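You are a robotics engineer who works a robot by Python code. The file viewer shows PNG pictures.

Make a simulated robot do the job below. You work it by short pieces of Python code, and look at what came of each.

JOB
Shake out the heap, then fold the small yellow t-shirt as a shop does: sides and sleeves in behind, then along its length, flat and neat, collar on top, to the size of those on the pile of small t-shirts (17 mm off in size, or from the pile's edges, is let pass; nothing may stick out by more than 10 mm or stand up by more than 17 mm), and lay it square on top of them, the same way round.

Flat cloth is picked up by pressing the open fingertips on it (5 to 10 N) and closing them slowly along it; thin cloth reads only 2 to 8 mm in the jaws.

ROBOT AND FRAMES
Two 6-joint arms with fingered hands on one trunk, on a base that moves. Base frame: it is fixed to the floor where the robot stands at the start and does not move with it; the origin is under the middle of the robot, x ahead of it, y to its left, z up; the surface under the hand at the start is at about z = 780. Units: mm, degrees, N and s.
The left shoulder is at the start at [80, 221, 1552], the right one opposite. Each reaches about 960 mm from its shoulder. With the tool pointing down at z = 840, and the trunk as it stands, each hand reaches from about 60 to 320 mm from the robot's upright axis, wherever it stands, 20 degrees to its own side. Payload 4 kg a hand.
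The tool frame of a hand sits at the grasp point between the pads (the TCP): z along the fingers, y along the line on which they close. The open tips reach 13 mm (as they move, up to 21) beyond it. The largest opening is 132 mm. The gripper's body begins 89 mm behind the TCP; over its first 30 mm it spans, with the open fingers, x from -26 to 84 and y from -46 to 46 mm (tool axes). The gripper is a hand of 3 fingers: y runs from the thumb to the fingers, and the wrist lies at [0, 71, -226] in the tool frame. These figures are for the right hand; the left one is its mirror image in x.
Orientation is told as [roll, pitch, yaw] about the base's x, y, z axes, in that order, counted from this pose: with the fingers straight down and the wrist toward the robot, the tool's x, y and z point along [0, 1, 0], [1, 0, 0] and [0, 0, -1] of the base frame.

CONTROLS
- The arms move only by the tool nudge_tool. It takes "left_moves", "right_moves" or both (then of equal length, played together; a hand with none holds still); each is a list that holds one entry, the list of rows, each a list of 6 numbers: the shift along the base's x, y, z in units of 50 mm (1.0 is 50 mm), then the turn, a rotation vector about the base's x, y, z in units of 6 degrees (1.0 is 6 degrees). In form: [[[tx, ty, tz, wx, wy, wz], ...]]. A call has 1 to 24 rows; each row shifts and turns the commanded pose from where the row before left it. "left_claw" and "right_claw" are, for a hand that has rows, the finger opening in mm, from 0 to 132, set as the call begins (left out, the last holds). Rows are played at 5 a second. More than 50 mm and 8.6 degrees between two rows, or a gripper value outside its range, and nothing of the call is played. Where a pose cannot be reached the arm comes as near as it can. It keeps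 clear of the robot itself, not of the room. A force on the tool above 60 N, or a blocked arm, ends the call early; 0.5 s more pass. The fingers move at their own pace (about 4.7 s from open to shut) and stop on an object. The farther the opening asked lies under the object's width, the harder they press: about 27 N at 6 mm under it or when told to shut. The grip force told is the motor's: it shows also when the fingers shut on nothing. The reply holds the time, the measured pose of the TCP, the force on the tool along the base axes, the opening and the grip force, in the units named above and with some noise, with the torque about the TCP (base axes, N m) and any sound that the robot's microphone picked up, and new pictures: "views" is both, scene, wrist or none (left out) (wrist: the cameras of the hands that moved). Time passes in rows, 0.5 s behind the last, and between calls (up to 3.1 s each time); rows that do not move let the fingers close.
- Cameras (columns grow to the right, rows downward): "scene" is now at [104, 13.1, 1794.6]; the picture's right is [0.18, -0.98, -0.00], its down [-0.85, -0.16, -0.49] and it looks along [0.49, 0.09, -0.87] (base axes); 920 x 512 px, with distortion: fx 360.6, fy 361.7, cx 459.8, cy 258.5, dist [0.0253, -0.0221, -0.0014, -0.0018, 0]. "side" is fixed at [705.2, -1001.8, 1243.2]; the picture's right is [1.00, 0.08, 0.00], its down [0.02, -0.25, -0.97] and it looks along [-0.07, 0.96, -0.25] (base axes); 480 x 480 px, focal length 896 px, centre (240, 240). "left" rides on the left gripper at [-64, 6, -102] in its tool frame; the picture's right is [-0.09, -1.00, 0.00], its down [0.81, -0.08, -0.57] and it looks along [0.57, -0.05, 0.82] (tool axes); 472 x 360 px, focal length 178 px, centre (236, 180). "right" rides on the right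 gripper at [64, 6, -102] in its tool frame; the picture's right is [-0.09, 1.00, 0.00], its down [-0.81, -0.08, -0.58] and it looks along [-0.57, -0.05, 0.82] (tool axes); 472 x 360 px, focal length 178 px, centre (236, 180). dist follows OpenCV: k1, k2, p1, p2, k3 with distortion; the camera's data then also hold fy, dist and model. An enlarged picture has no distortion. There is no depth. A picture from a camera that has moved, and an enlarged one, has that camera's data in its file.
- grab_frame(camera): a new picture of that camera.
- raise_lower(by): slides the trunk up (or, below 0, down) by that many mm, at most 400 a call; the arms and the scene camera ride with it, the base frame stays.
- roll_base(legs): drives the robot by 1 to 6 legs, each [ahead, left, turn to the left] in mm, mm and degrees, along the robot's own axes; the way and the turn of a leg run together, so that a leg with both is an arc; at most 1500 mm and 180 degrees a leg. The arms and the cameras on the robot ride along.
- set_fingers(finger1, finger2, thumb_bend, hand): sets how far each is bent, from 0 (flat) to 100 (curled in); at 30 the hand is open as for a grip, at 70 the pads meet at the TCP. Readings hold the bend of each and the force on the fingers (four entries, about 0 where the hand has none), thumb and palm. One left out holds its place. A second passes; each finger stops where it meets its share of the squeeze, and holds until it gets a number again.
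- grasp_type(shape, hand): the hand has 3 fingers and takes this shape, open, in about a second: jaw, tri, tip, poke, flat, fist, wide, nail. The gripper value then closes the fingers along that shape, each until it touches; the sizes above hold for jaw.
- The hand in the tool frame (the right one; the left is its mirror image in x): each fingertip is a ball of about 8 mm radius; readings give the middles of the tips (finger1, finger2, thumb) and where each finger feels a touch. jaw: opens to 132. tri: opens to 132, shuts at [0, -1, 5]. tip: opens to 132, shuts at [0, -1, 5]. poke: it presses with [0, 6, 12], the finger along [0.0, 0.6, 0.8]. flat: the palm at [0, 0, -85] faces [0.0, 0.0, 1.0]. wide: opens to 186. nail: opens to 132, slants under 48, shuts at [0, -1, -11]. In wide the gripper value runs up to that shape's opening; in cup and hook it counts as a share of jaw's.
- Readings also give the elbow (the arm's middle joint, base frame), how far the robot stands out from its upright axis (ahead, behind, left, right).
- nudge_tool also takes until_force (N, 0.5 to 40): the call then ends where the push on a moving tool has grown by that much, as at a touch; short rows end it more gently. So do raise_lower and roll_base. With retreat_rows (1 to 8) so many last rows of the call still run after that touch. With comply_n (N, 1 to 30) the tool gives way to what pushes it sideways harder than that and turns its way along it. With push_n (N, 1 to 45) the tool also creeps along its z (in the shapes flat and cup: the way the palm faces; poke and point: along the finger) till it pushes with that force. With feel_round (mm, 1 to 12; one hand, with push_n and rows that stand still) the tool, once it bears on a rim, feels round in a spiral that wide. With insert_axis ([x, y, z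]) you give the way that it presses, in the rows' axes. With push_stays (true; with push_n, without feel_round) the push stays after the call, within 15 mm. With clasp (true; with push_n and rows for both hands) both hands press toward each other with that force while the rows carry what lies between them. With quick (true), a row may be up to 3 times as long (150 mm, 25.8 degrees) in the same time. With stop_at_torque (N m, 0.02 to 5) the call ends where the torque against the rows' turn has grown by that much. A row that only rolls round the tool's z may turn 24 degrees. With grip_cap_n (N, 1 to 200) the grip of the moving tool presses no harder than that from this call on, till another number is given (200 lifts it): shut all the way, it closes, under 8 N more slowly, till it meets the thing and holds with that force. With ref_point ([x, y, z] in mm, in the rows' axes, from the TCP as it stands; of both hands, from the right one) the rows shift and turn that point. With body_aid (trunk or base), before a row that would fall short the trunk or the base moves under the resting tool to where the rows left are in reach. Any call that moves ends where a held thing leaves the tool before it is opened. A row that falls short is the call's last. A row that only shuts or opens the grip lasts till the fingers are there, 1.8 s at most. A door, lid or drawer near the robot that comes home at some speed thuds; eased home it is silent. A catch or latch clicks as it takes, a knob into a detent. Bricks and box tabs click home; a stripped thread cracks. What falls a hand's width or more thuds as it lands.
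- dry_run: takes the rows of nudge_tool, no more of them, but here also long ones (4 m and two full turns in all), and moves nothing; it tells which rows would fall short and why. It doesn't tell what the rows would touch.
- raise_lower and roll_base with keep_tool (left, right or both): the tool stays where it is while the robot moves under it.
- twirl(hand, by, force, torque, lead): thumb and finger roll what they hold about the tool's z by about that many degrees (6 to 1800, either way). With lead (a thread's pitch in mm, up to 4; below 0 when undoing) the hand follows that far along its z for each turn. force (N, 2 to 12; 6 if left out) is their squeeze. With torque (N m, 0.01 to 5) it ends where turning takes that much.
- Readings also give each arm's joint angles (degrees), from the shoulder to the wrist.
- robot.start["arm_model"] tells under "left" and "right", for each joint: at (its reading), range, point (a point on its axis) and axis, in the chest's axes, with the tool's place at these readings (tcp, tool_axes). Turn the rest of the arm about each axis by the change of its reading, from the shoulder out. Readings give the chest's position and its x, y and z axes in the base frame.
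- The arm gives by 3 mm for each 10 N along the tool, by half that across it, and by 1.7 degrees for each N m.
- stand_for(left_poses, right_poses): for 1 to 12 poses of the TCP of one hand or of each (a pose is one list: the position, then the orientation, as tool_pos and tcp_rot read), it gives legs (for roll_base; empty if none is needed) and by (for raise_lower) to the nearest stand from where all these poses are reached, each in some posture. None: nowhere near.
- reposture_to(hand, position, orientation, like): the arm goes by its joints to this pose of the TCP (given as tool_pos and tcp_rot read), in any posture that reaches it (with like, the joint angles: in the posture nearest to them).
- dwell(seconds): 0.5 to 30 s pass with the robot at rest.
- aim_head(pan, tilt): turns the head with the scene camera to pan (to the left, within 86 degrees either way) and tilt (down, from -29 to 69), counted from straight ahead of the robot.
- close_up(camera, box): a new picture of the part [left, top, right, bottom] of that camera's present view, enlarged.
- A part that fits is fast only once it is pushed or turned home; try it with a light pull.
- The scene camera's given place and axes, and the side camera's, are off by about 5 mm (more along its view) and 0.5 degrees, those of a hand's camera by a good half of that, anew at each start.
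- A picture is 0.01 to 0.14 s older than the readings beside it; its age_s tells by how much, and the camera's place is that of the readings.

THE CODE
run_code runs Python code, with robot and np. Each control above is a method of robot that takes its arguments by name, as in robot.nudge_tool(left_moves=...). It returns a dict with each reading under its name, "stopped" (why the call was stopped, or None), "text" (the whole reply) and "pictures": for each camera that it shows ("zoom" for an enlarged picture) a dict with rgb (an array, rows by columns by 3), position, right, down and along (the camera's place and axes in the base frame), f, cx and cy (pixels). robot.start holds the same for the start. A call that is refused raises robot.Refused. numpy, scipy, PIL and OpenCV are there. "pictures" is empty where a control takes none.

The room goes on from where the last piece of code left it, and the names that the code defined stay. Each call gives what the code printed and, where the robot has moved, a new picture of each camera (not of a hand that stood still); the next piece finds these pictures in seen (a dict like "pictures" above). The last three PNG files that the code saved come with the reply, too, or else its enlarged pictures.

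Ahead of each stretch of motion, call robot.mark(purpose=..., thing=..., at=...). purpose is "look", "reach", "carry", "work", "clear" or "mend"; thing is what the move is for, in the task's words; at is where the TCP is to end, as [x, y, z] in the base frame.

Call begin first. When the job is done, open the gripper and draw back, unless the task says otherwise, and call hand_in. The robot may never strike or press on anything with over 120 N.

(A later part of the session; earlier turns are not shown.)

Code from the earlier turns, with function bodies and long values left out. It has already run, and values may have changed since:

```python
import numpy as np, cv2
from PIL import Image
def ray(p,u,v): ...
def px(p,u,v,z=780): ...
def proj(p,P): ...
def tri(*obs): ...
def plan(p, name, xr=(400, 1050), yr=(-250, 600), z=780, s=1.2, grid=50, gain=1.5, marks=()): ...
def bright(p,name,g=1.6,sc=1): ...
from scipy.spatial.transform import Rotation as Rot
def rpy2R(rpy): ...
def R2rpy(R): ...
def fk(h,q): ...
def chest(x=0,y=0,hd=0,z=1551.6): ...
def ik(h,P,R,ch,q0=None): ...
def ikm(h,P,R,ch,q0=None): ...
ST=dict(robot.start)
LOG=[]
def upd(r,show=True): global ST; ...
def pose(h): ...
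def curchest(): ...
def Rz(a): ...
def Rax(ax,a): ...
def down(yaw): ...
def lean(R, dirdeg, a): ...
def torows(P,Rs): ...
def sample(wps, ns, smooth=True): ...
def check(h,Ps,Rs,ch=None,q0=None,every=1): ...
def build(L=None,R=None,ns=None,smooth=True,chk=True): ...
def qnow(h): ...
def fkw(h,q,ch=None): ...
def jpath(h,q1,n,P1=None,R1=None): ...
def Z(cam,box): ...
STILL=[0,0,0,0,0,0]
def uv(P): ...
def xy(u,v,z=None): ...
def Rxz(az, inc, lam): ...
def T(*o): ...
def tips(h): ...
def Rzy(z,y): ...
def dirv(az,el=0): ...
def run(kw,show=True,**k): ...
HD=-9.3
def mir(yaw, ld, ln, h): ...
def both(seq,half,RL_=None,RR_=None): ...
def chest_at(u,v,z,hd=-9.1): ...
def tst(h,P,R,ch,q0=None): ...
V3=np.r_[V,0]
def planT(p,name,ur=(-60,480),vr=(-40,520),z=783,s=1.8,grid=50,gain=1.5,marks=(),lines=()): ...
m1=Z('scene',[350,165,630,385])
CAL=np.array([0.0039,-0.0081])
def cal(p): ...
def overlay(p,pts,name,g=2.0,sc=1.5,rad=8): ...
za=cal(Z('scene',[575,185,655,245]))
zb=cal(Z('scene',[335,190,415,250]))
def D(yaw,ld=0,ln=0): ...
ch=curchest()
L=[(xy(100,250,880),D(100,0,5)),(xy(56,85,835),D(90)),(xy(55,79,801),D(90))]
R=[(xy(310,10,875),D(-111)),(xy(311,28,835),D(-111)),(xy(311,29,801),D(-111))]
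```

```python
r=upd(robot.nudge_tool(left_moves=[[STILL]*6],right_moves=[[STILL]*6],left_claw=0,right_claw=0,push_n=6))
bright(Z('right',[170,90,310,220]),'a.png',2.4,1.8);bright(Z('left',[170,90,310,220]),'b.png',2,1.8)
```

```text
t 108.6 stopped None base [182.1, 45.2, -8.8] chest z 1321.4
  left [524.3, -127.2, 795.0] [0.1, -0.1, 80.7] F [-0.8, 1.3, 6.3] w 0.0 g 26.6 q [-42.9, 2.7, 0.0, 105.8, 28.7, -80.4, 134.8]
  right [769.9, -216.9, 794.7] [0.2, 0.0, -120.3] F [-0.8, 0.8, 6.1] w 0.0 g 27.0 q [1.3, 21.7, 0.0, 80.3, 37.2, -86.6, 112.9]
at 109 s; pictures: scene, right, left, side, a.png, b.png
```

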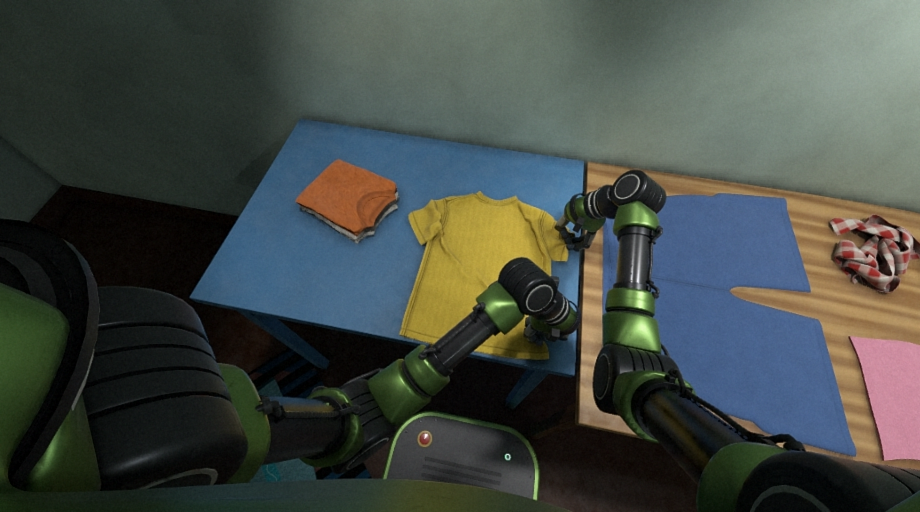

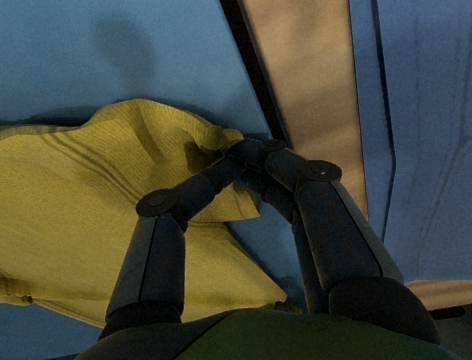

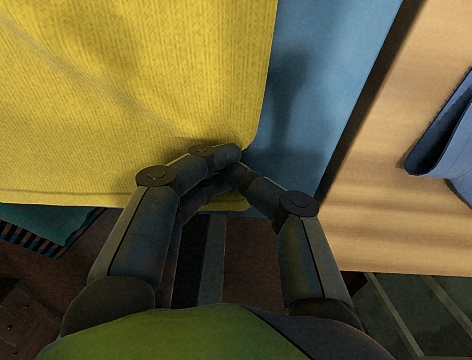

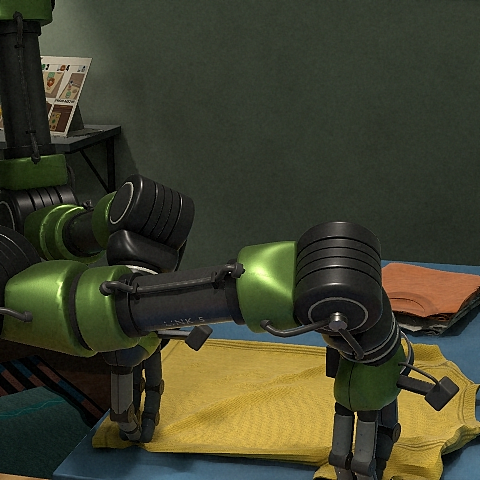

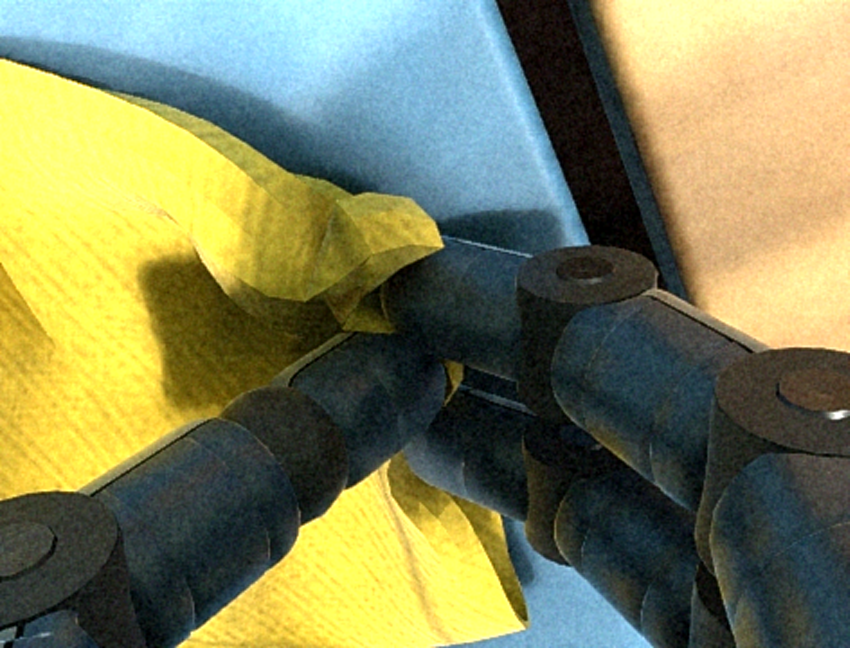

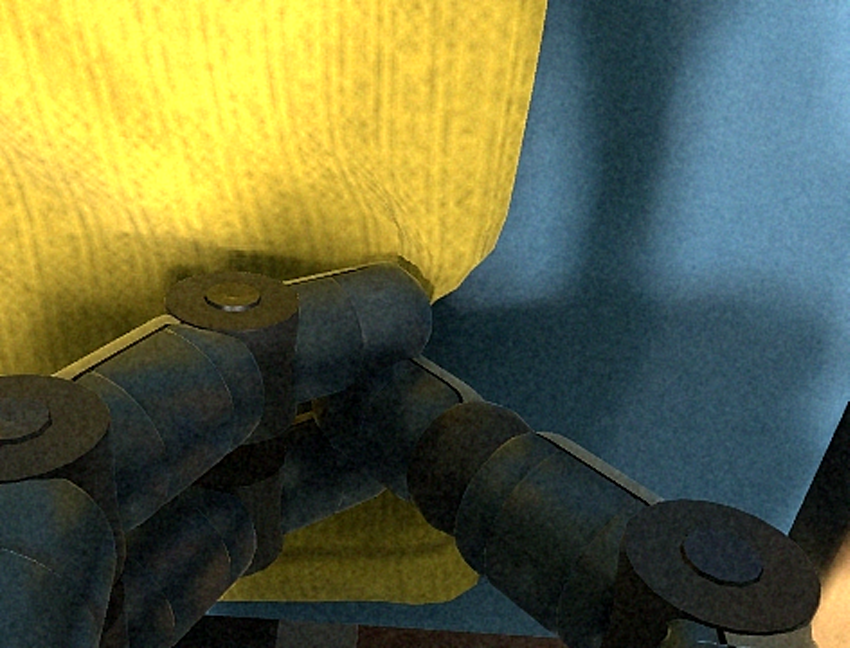

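```python
robot.mark(purpose='work',thing='fold the right side and sleeve in',at=list(xy(310,255,803)))
L=[(xy(55,81,812),D(90)),(xy(55,95,832),D(90,-90,4))]
R=[(xy(311,31,822),D(-110)),(xy(312,52,858),D(-107,-90,4))]
r=run(build(L=L,R=R,ns=[3,3]))
m1=cal(Z('scene',[350,165,630,385]));_=planT(m1,'a.png',lines=[[(-20,148),(450,148)],[(-20,324),(450,324)]])
bright(Z('side',[60,300,480,480]),'b.png',1.8,2.2)
```

```text
left rows 6 max step 9 mm 1.3 deg ikerr 0.0 qend [-39.   1. 113.  33. -84. 134.]
right rows 6 max step 16 mm 1.7 deg ikerr 0.0 qend [ -3.  25.  86.  33. -95. 118.]
t 110.5 stopped None base [182.1, 45.2, -8.8] chest z 1321.3
  left [526.3, -111.3, 829.0] [0.2, 3.8, 80.7] F [-1.1, -0.7, -0.4] w 0.0 g 3.1 q [-39.5, 0.6, 0.0, 113.2, 32.8, -83.9, 134.4]
  right [772.4, -195.6, 855.4] [0.7, -4.0, -116.2] F [-0.3, -0.2, -0.5] w 0.0 g 26.9 q [-2.6, 24.5, 0.0, 87.1, 33.5, -95.8, 117.9]
at 111 s; pictures: scene, right, left, side, a.png, b.png
```

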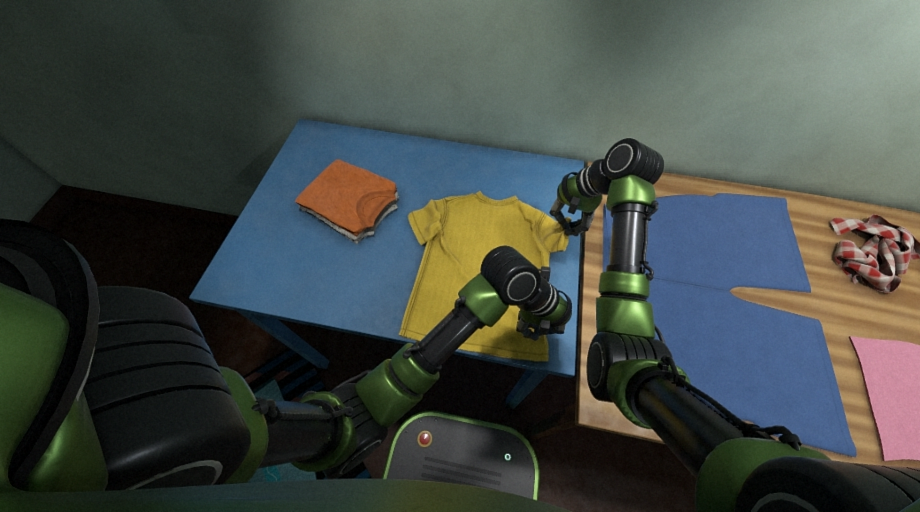

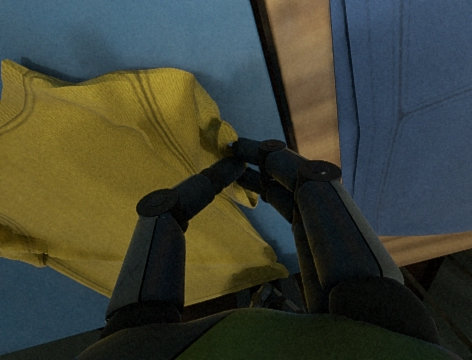

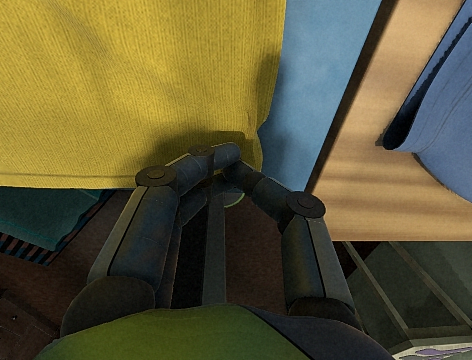

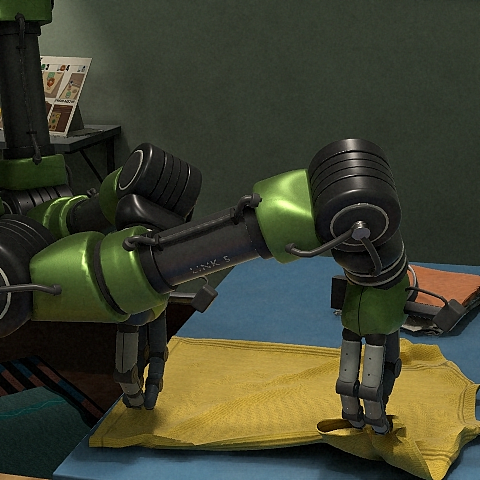

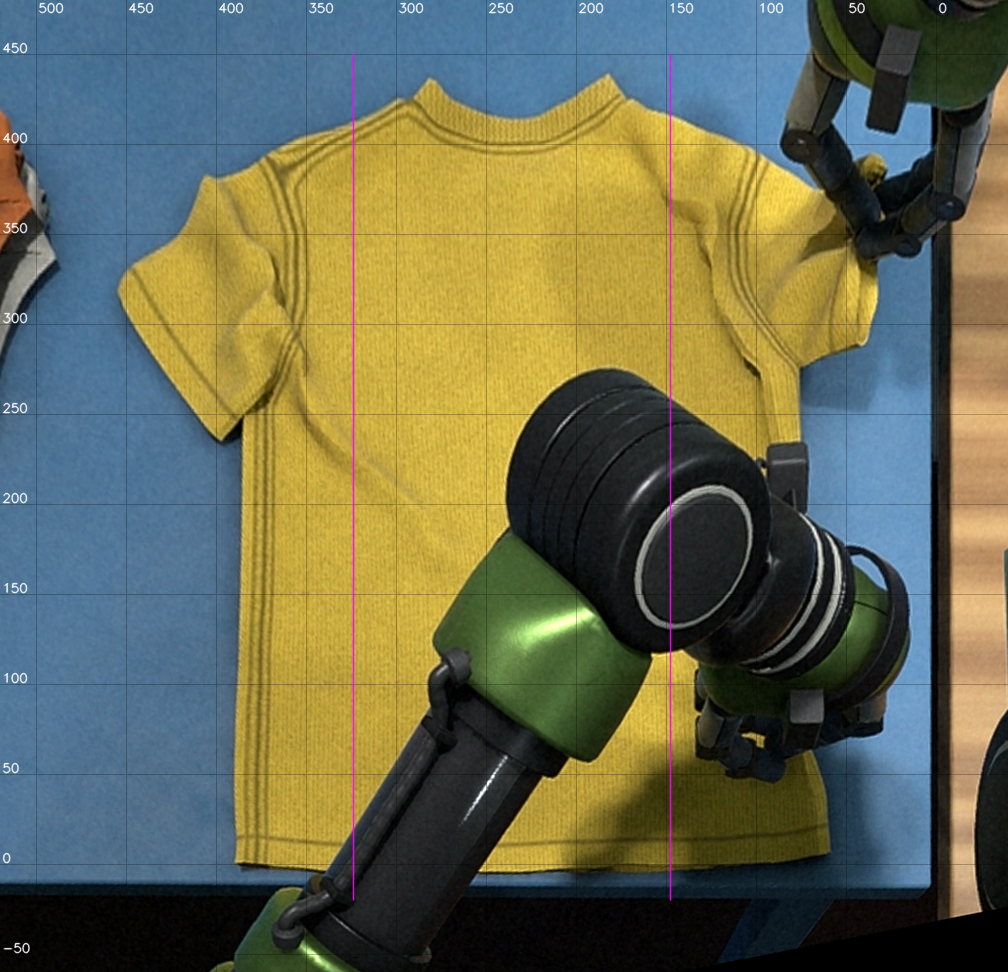

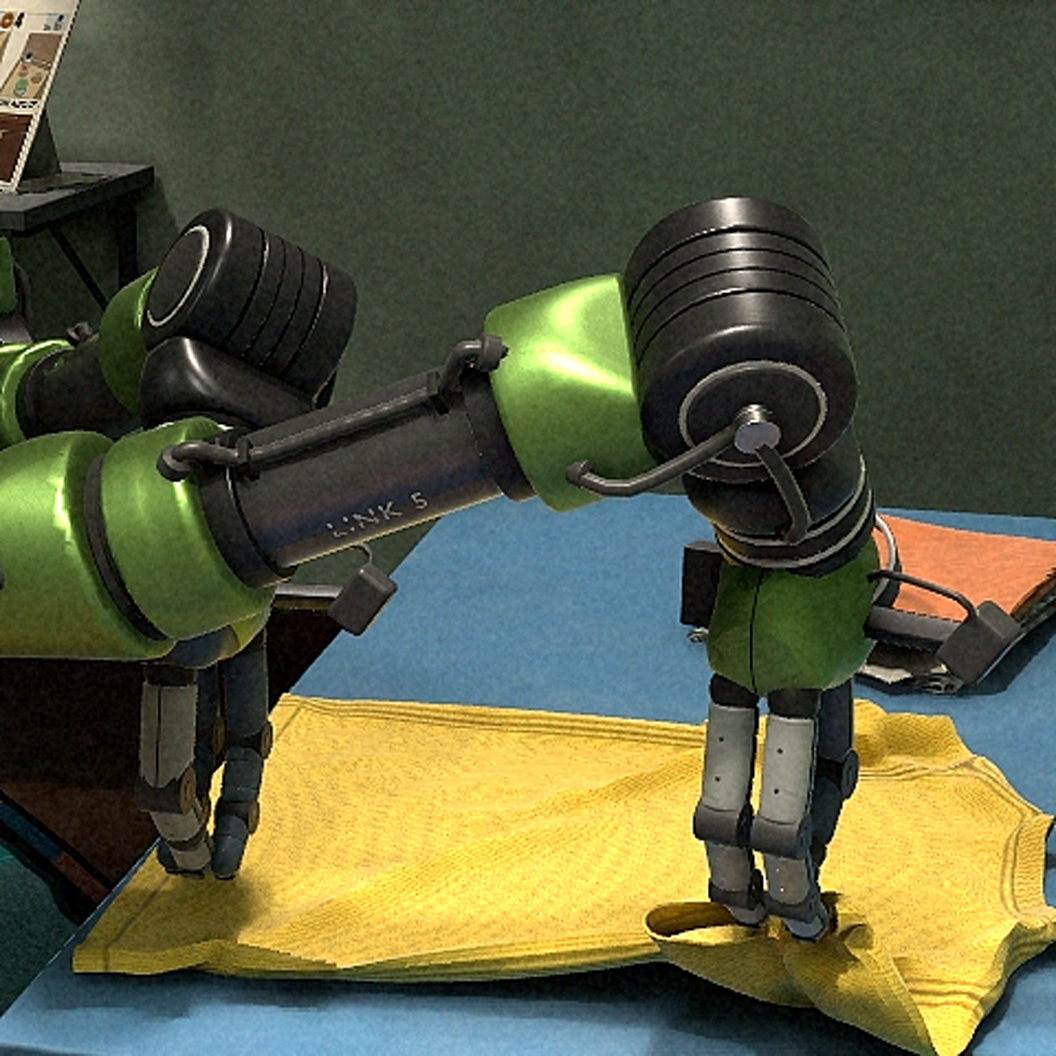

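```python
pl=seen['left']
_=planT(pl,'a.png',ur=(-20,200),vr=(10,230),z=784,s=4,grid=20,gain=1.7)
print(ST['left_fingertips'],ST['right_fingertips'],LOG[-2]['left_fingertips'])
```

```text
[[-12.3, 2.9, 4.0], [12.2, 3.5, 4.5], [-0.2, -2.6, 2.3]] [[11.2, 3.0, 5.4], [-12.0, 3.4, 4.7], [-0.2, -6.1, 2.6]] [[-12.3, 1.8, 4.4], [11.6, 3.9, 5.5], [0.1, 2.3, 2.0]]
at 111 s; pictures: a.png
```

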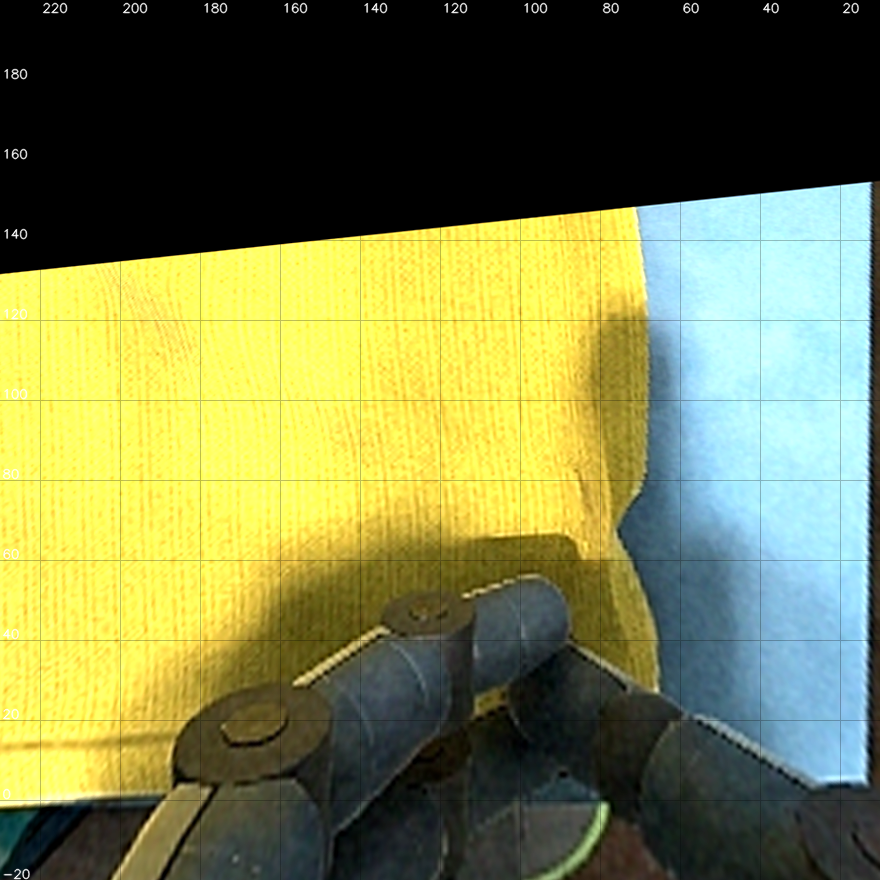

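```python
robot.mark(purpose='mend',thing='right side of the yellow t-shirt near the hem',at=list(xy(50,85,796)))
r=run(build(L=[(xy(50,85,815),D(90)),(xy(50,85,800),D(90))],ns=[3,3]),left_claw=28)
r=upd(robot.nudge_tool(left_moves=[[STILL]*3],push_n=6))
def step(vec,n): return [[float(x) for x in np.r_[np.array(vec)/50/n,0,0,0]]]*n
r=upd(robot.nudge_tool(left_moves=[step(14*V3,4)+[STILL]*3],left_claw=0,push_n=6))
print(r['left_fingertips'])
bright(Z('left',[170,90,310,220]),'b.png',2,1.8)
```

```text
left rows 6 max step 7 mm 1.3 deg ikerr 0.0 qend [-42.   2. 107.  29. -81. 135.]
t 112.4 stopped None base [182.1, 45.1, -8.8] chest z 1321.3
  left [520.2, -120.5, 799.6] [0.0, 0.4, 80.7] F [-0.7, -0.1, 0.4] w 28.6 g 0.1 q [-42.7, 1.2, 0.0, 108.2, 29.0, -80.8, 134.9]
  right [772.4, -195.8, 855.1] [0.7, -4.0, -116.3] F [-0.3, -0.1, -0.4] w 0.0 g 26.7 q [-2.6, 24.5, 0.0, 87.1, 33.5, -95.8, 117.9]
t 113.3 stopped None base [182.1, 45.2, -8.8] chest z 1321.5
  left [520.1, -120.7, 795.8] [-0.1, 0.5, 80.7] F [-0.2, 1.5, 6.4] w 29.1 g 0.0 q [-42.7, 1.1, 0.0, 107.7, 29.0, -80.2, 134.6]
  right [772.3, -195.5, 855.3] [0.7, -4.0, -116.3] F [-0.4, -0.1, -0.4] w 0.0 g 26.3 q [-2.6, 24.5, 0.0, 87.0, 33.5, -95.8, 117.9]
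t 115.3 stopped None base [182.1, 45.1, -8.8] chest z 1321.2
  left [522.6, -107.8, 795.4] [-0.2, 0.4, 80.7] F [-0.8, 0.0, 4.3] w 0.0 g 26.8 q [-41.2, -0.2, 0.0, 109.1, 29.6, -81.0, 133.4]
  right [772.4, -195.8, 855.1] [0.7, -4.0, -116.3] F [-0.2, -0.2, -0.4] w 0.0 g 26.6 q [-2.6, 24.6, 0.0, 87.0, 33.5, -95.8, 117.9]
[[-11.4, 6.0, 5.2], [12.1, 5.5, 4.8], [0.5, -6.4, 4.9]]
at 115 s; pictures: scene, left, side, b.png
```

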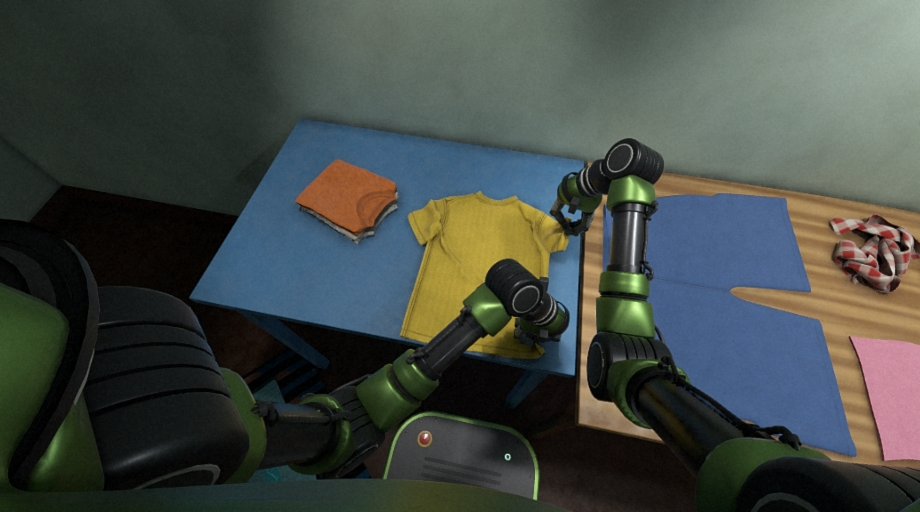

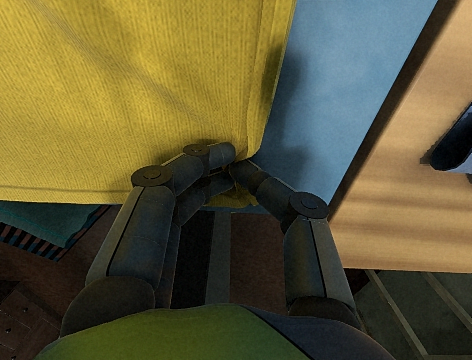

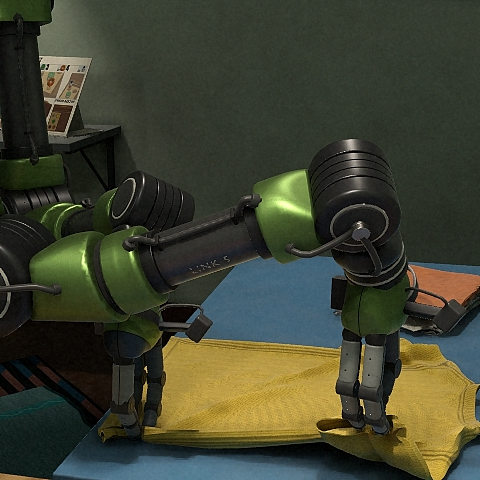

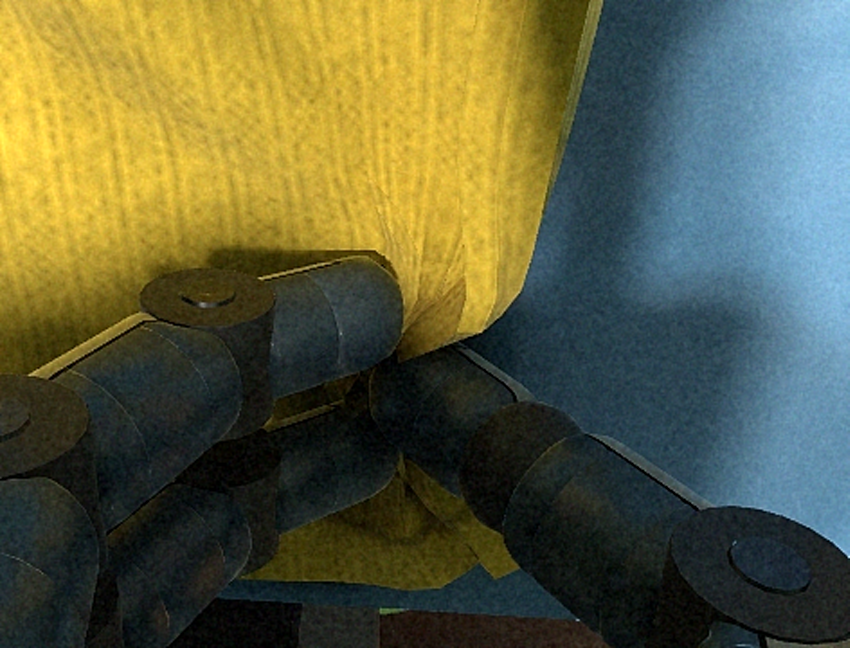

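```python
robot.mark(purpose='work',thing='fold the right side and sleeve in',at=list(xy(310,245,806)))
L=[(xy(50,106,816),D(90,-90,4)),(xy(50,130,831),D(90,-90,10)),(xy(50,153,828),D(90,-90,18)),(xy(50,168,814),D(90,-90,25)),(xy(50,172,806),D(90,-90,28))]
R=[(xy(312,88,878),D(-103,-90,7)),(xy(312,140,888),D(-97,-90,12)),(xy(312,195,868),D(-90,-90,19)),(xy(312,235,826),D(-83,-90,25)),(xy(312,244,807),D(-80,-90,28))]
r=run(build(L=L,R=R,ns=[4,4,4,4,3]))
m1=cal(Z('scene',[350,165,630,385]));_=planT(m1,'a.png',z=788,lines=[[(0,137),(437,144)],[(0,313),(437,320)]])
bright(Z('side',[60,300,480,480]),'b.png',1.8,2.2)
```

```text
left rows 19 max step 8 mm 2.0 deg ikerr 0.0 qend [-15. -13. 113.  66. -81. 105.]
right rows 19 max step 16 mm 2.5 deg ikerr 0.0 qend [-29.  48.  39.  13. -87. 110.]
t 120.1 stopped None base [182.1, 45.1, -8.8] chest z 1321.3
  left [534.3, -32.7, 803.5] [0.1, 27.9, 80.7] F [-0.9, -0.7, -0.1] w 0.0 g 27.2 q [-14.9, -13.6, 0.0, 113.8, 65.4, -80.8, 104.9]
  right [804.8, -5.6, 806.8] [-4.8, -27.5, -88.0] F [-0.2, -0.8, -0.2] w 0.0 g 26.7 q [-29.3, 45.6, 0.0, 43.1, 13.1, -88.2, 110.8]
at 120 s; pictures: scene, right, left, side, a.png, b.png
```

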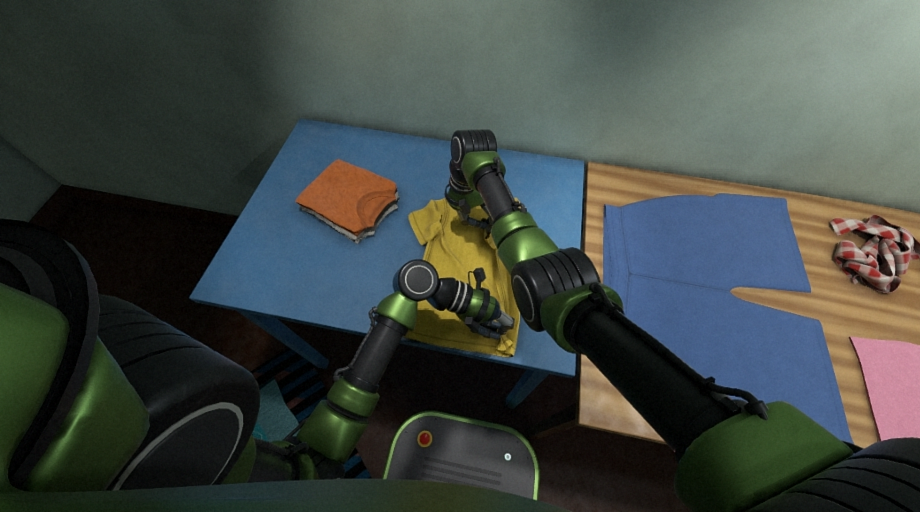

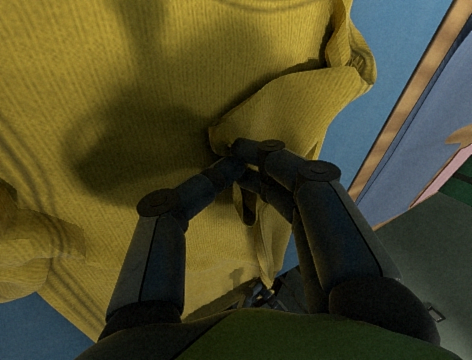

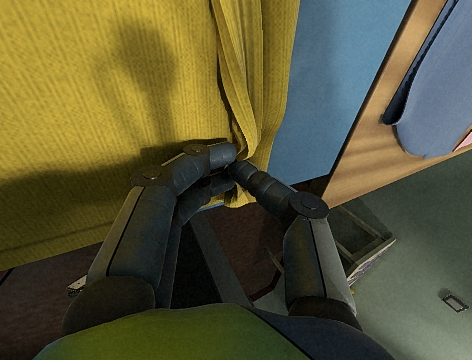

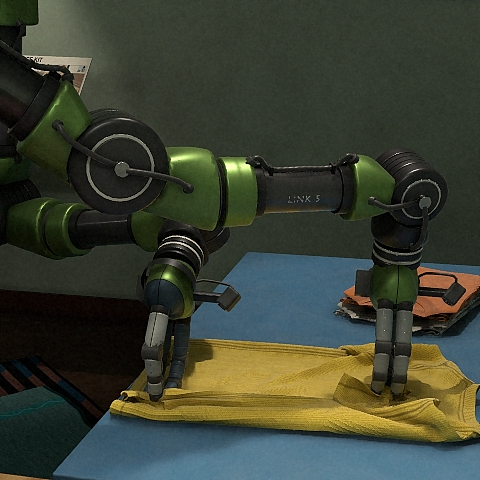

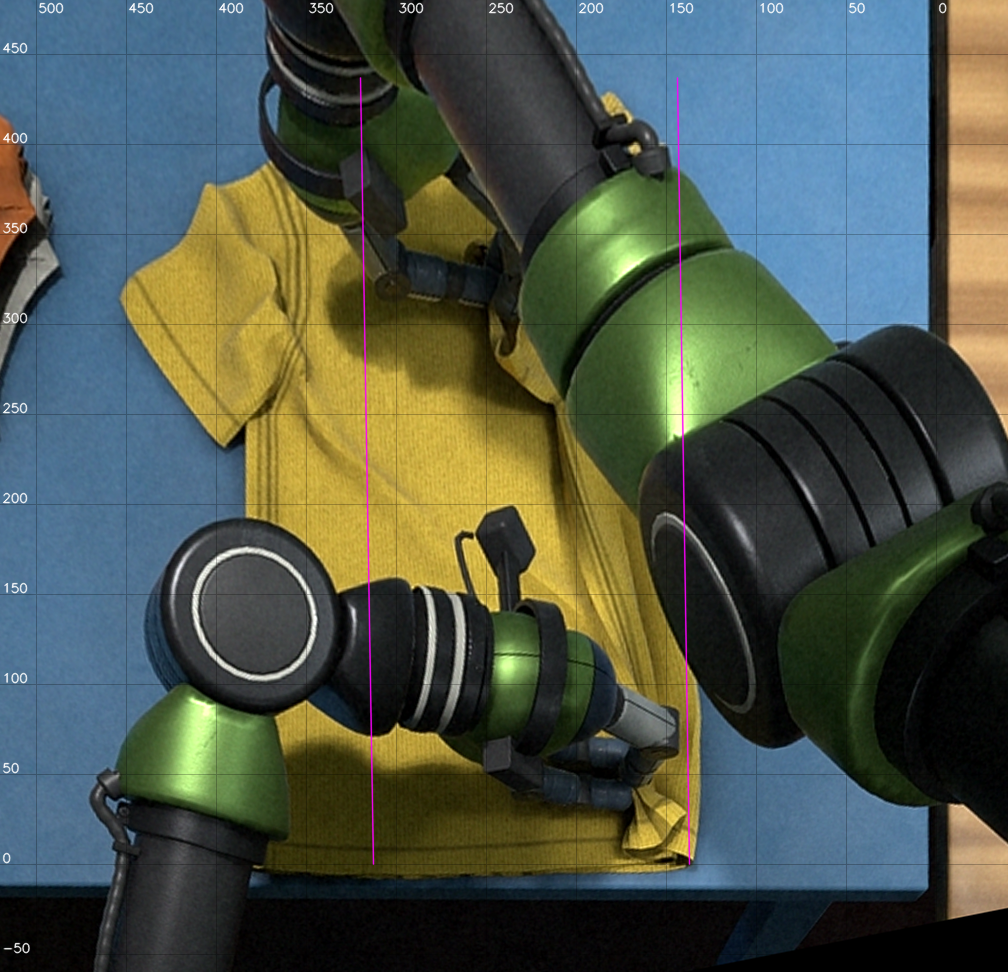

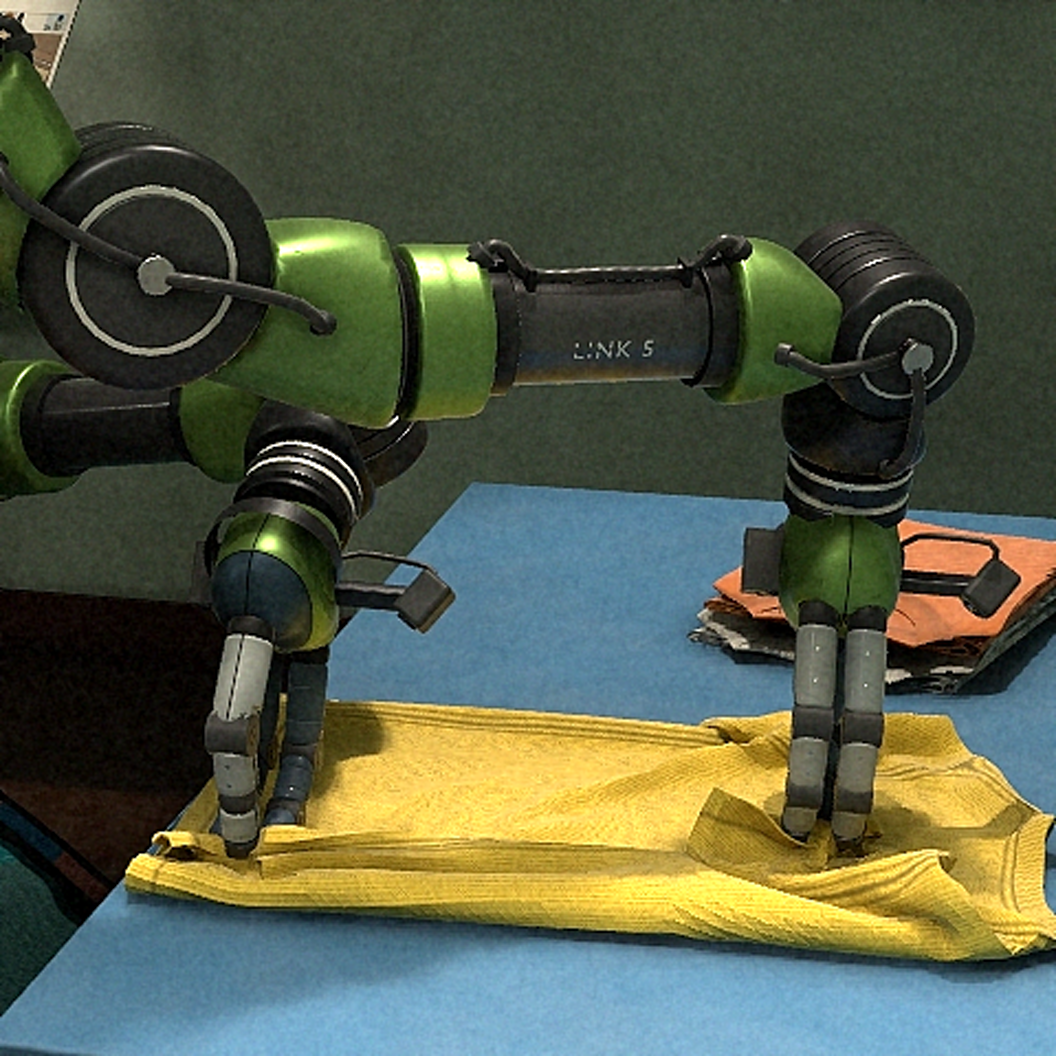

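```python
FL=[[(0,137),(437,144)],[(0,313),(437,320)]]
_=planT(seen['right'],'a.png',ur=(150,470),vr=(80,330),z=788,s=2.8,grid=20,gain=2,lines=FL)
_=planT(seen['left'],'b.png',ur=(-20,220),vr=(80,260),z=788,s=3.5,grid=20,gain=1.6,lines=FL)
sd=Z('side',[90,350,480,460])
_=planT(sd,'c.png',ur=(-20,460),vr=(80,420),z=783,s=1.8,grid=50,gain=1.6,lines=FL)
```

```text
at 120 s; pictures: a.png, b.png, c.png
```

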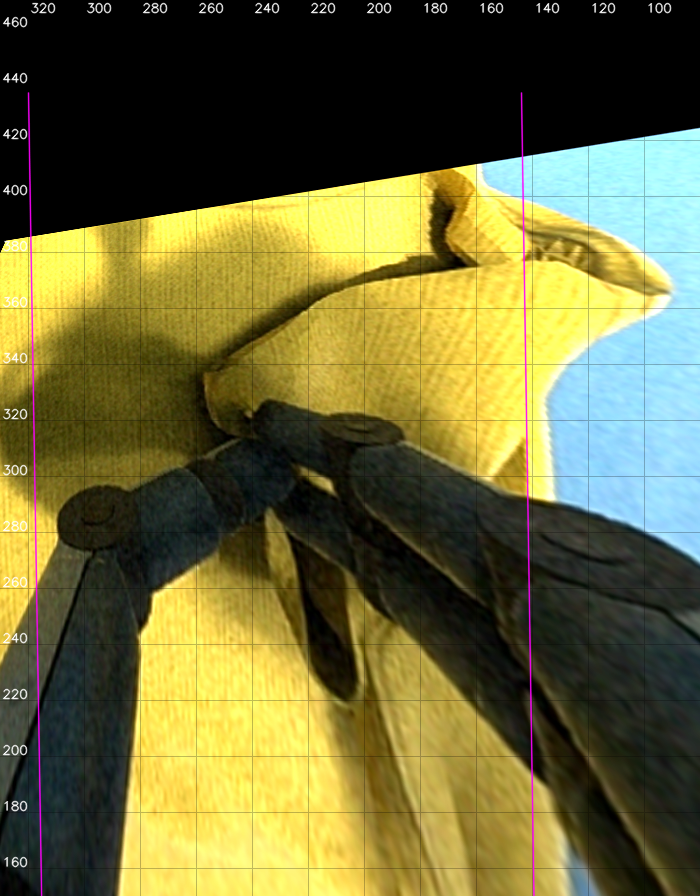

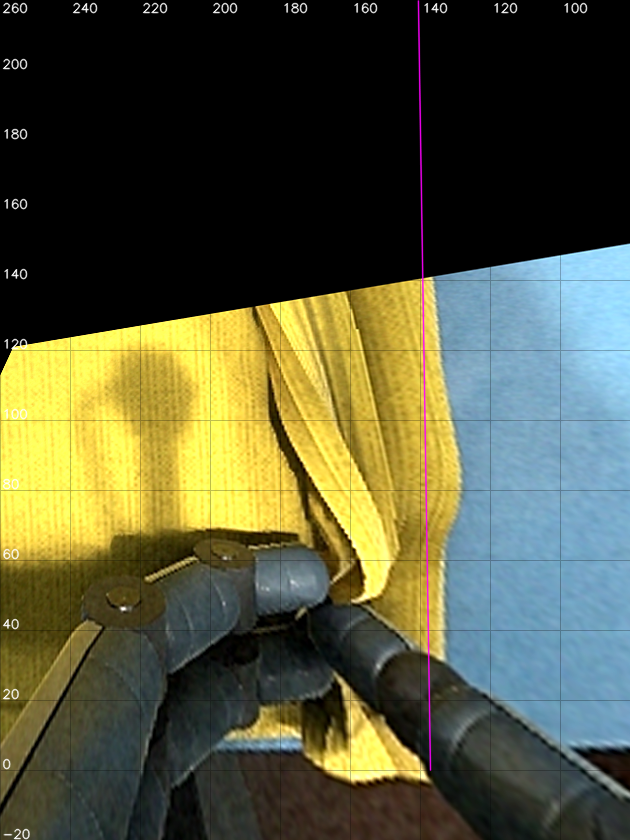

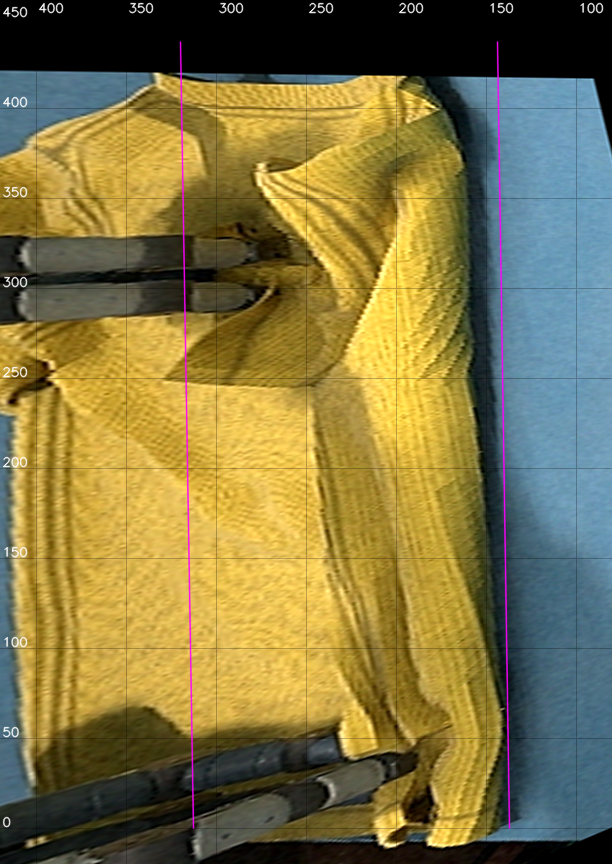

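```python
s1=Z('side',[325,350,480,460]);bright(s1,'a.png',1.8,2.2)
s2=Z('right',[190,0,420,200]);bright(s2,'b.png',2.2,2.2)
```

```text
at 120 s; pictures: a.png, b.png
```

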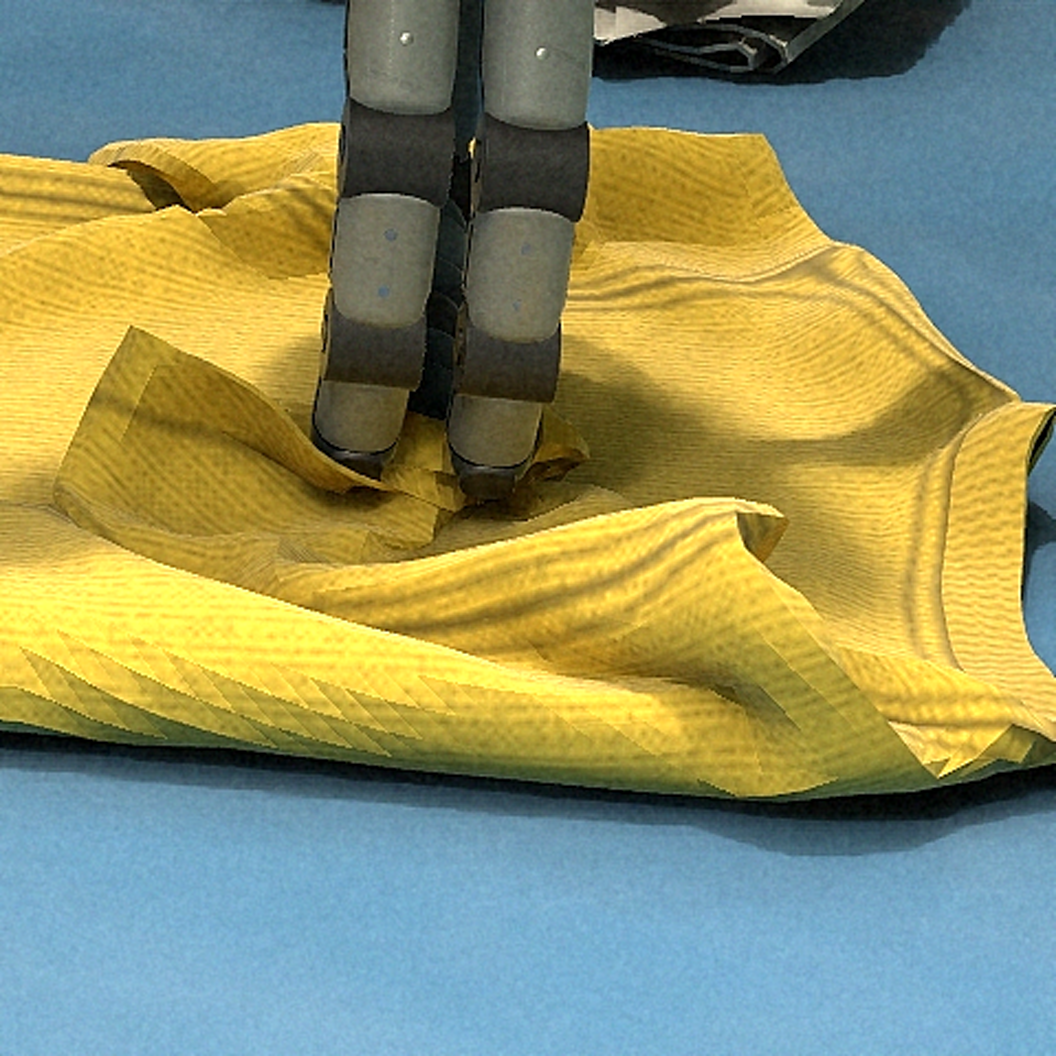

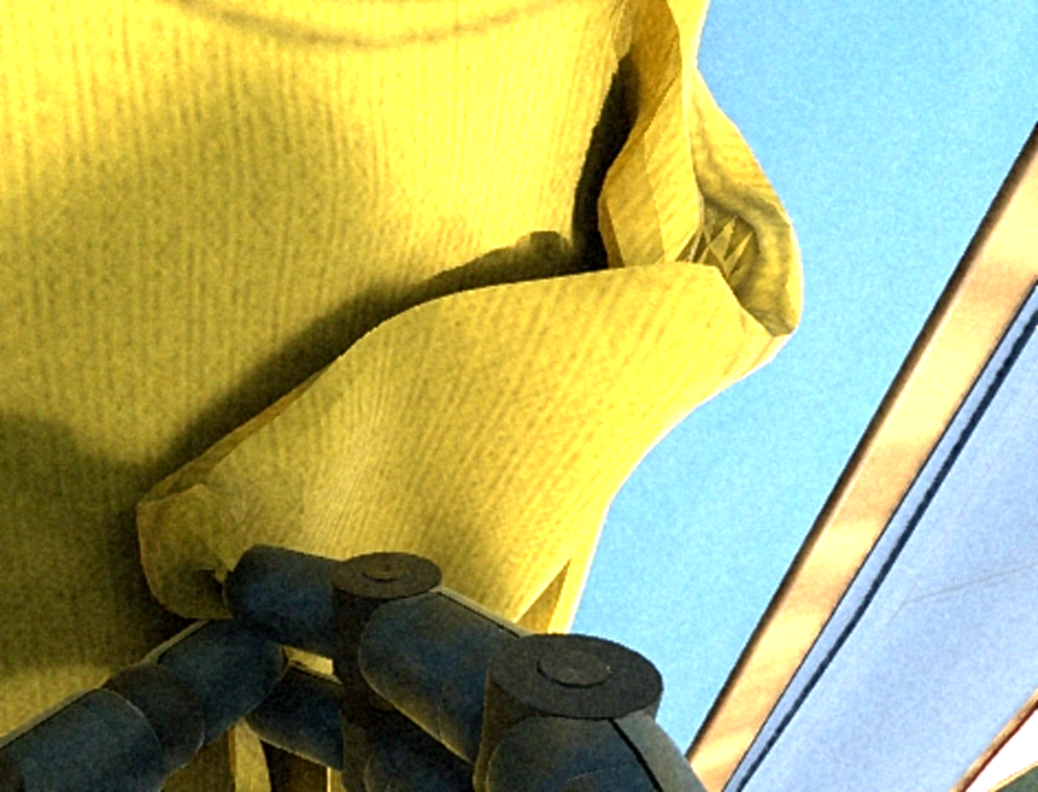

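```python
X,e=T((s1,2.2,738,512),(s2,2.2,785,335));print(uv(X),X[2],e)
L=[(xy(48,177,811),D(90,-90,30)),(xy(48,181,807),D(90,-90,32))]
R=[(xy(312,255,813),D(-78,-90,29)),(xy(311,266,809),D(-76,-90,30))]
r=run(build(L=L,R=R,ns=[2,2]))
s1=Z('side',[325,350,480,460]);bright(s1,'a.png',1.8,2)
_=planT(robot.grab_frame(camera='right')['pictures']['right'],'b.png',ur=(150,470),vr=(80,330),z=788,s=2.8,grid=20,gain=1.8,lines=FL)
_=planT(robot.grab_frame(camera='left')['pictures']['left'],'c.png',ur=(-20,220),vr=(80,260),z=788,s=3.5,grid=20,gain=1.6,lines=FL)
```

```text
[367.4 169.6] 828.5245244709317 [1.3 1.3]
left rows 4 max step 6 mm 1.1 deg ikerr 0.0 qend [-11. -14. 112.  70. -83. 101.]
right rows 4 max step 7 mm 1.2 deg ikerr 0.0 qend [-31.  56.  22.  13. -81. 108.]
t 122.3 stopped None base [182.1, 45.1, -8.8] chest z 1321.3
  left [533.3, -25.5, 807.6] [-0.1, 32.1, 80.7] F [-0.3, -0.6, 0.5] w 0.0 g 27.2 q [-11.4, -14.7, 0.0, 113.3, 70.4, -82.3, 101.4]
  right [806.9, 14.9, 808.7] [-8.1, -29.0, -83.3] F [-0.8, -1.2, -0.4] w 0.0 g 26.6 q [-31.3, 53.2, 0.0, 28.4, 12.5, -84.6, 108.9]
at 122 s; pictures: scene, right, left, side, a.png, b.png, c.png
```

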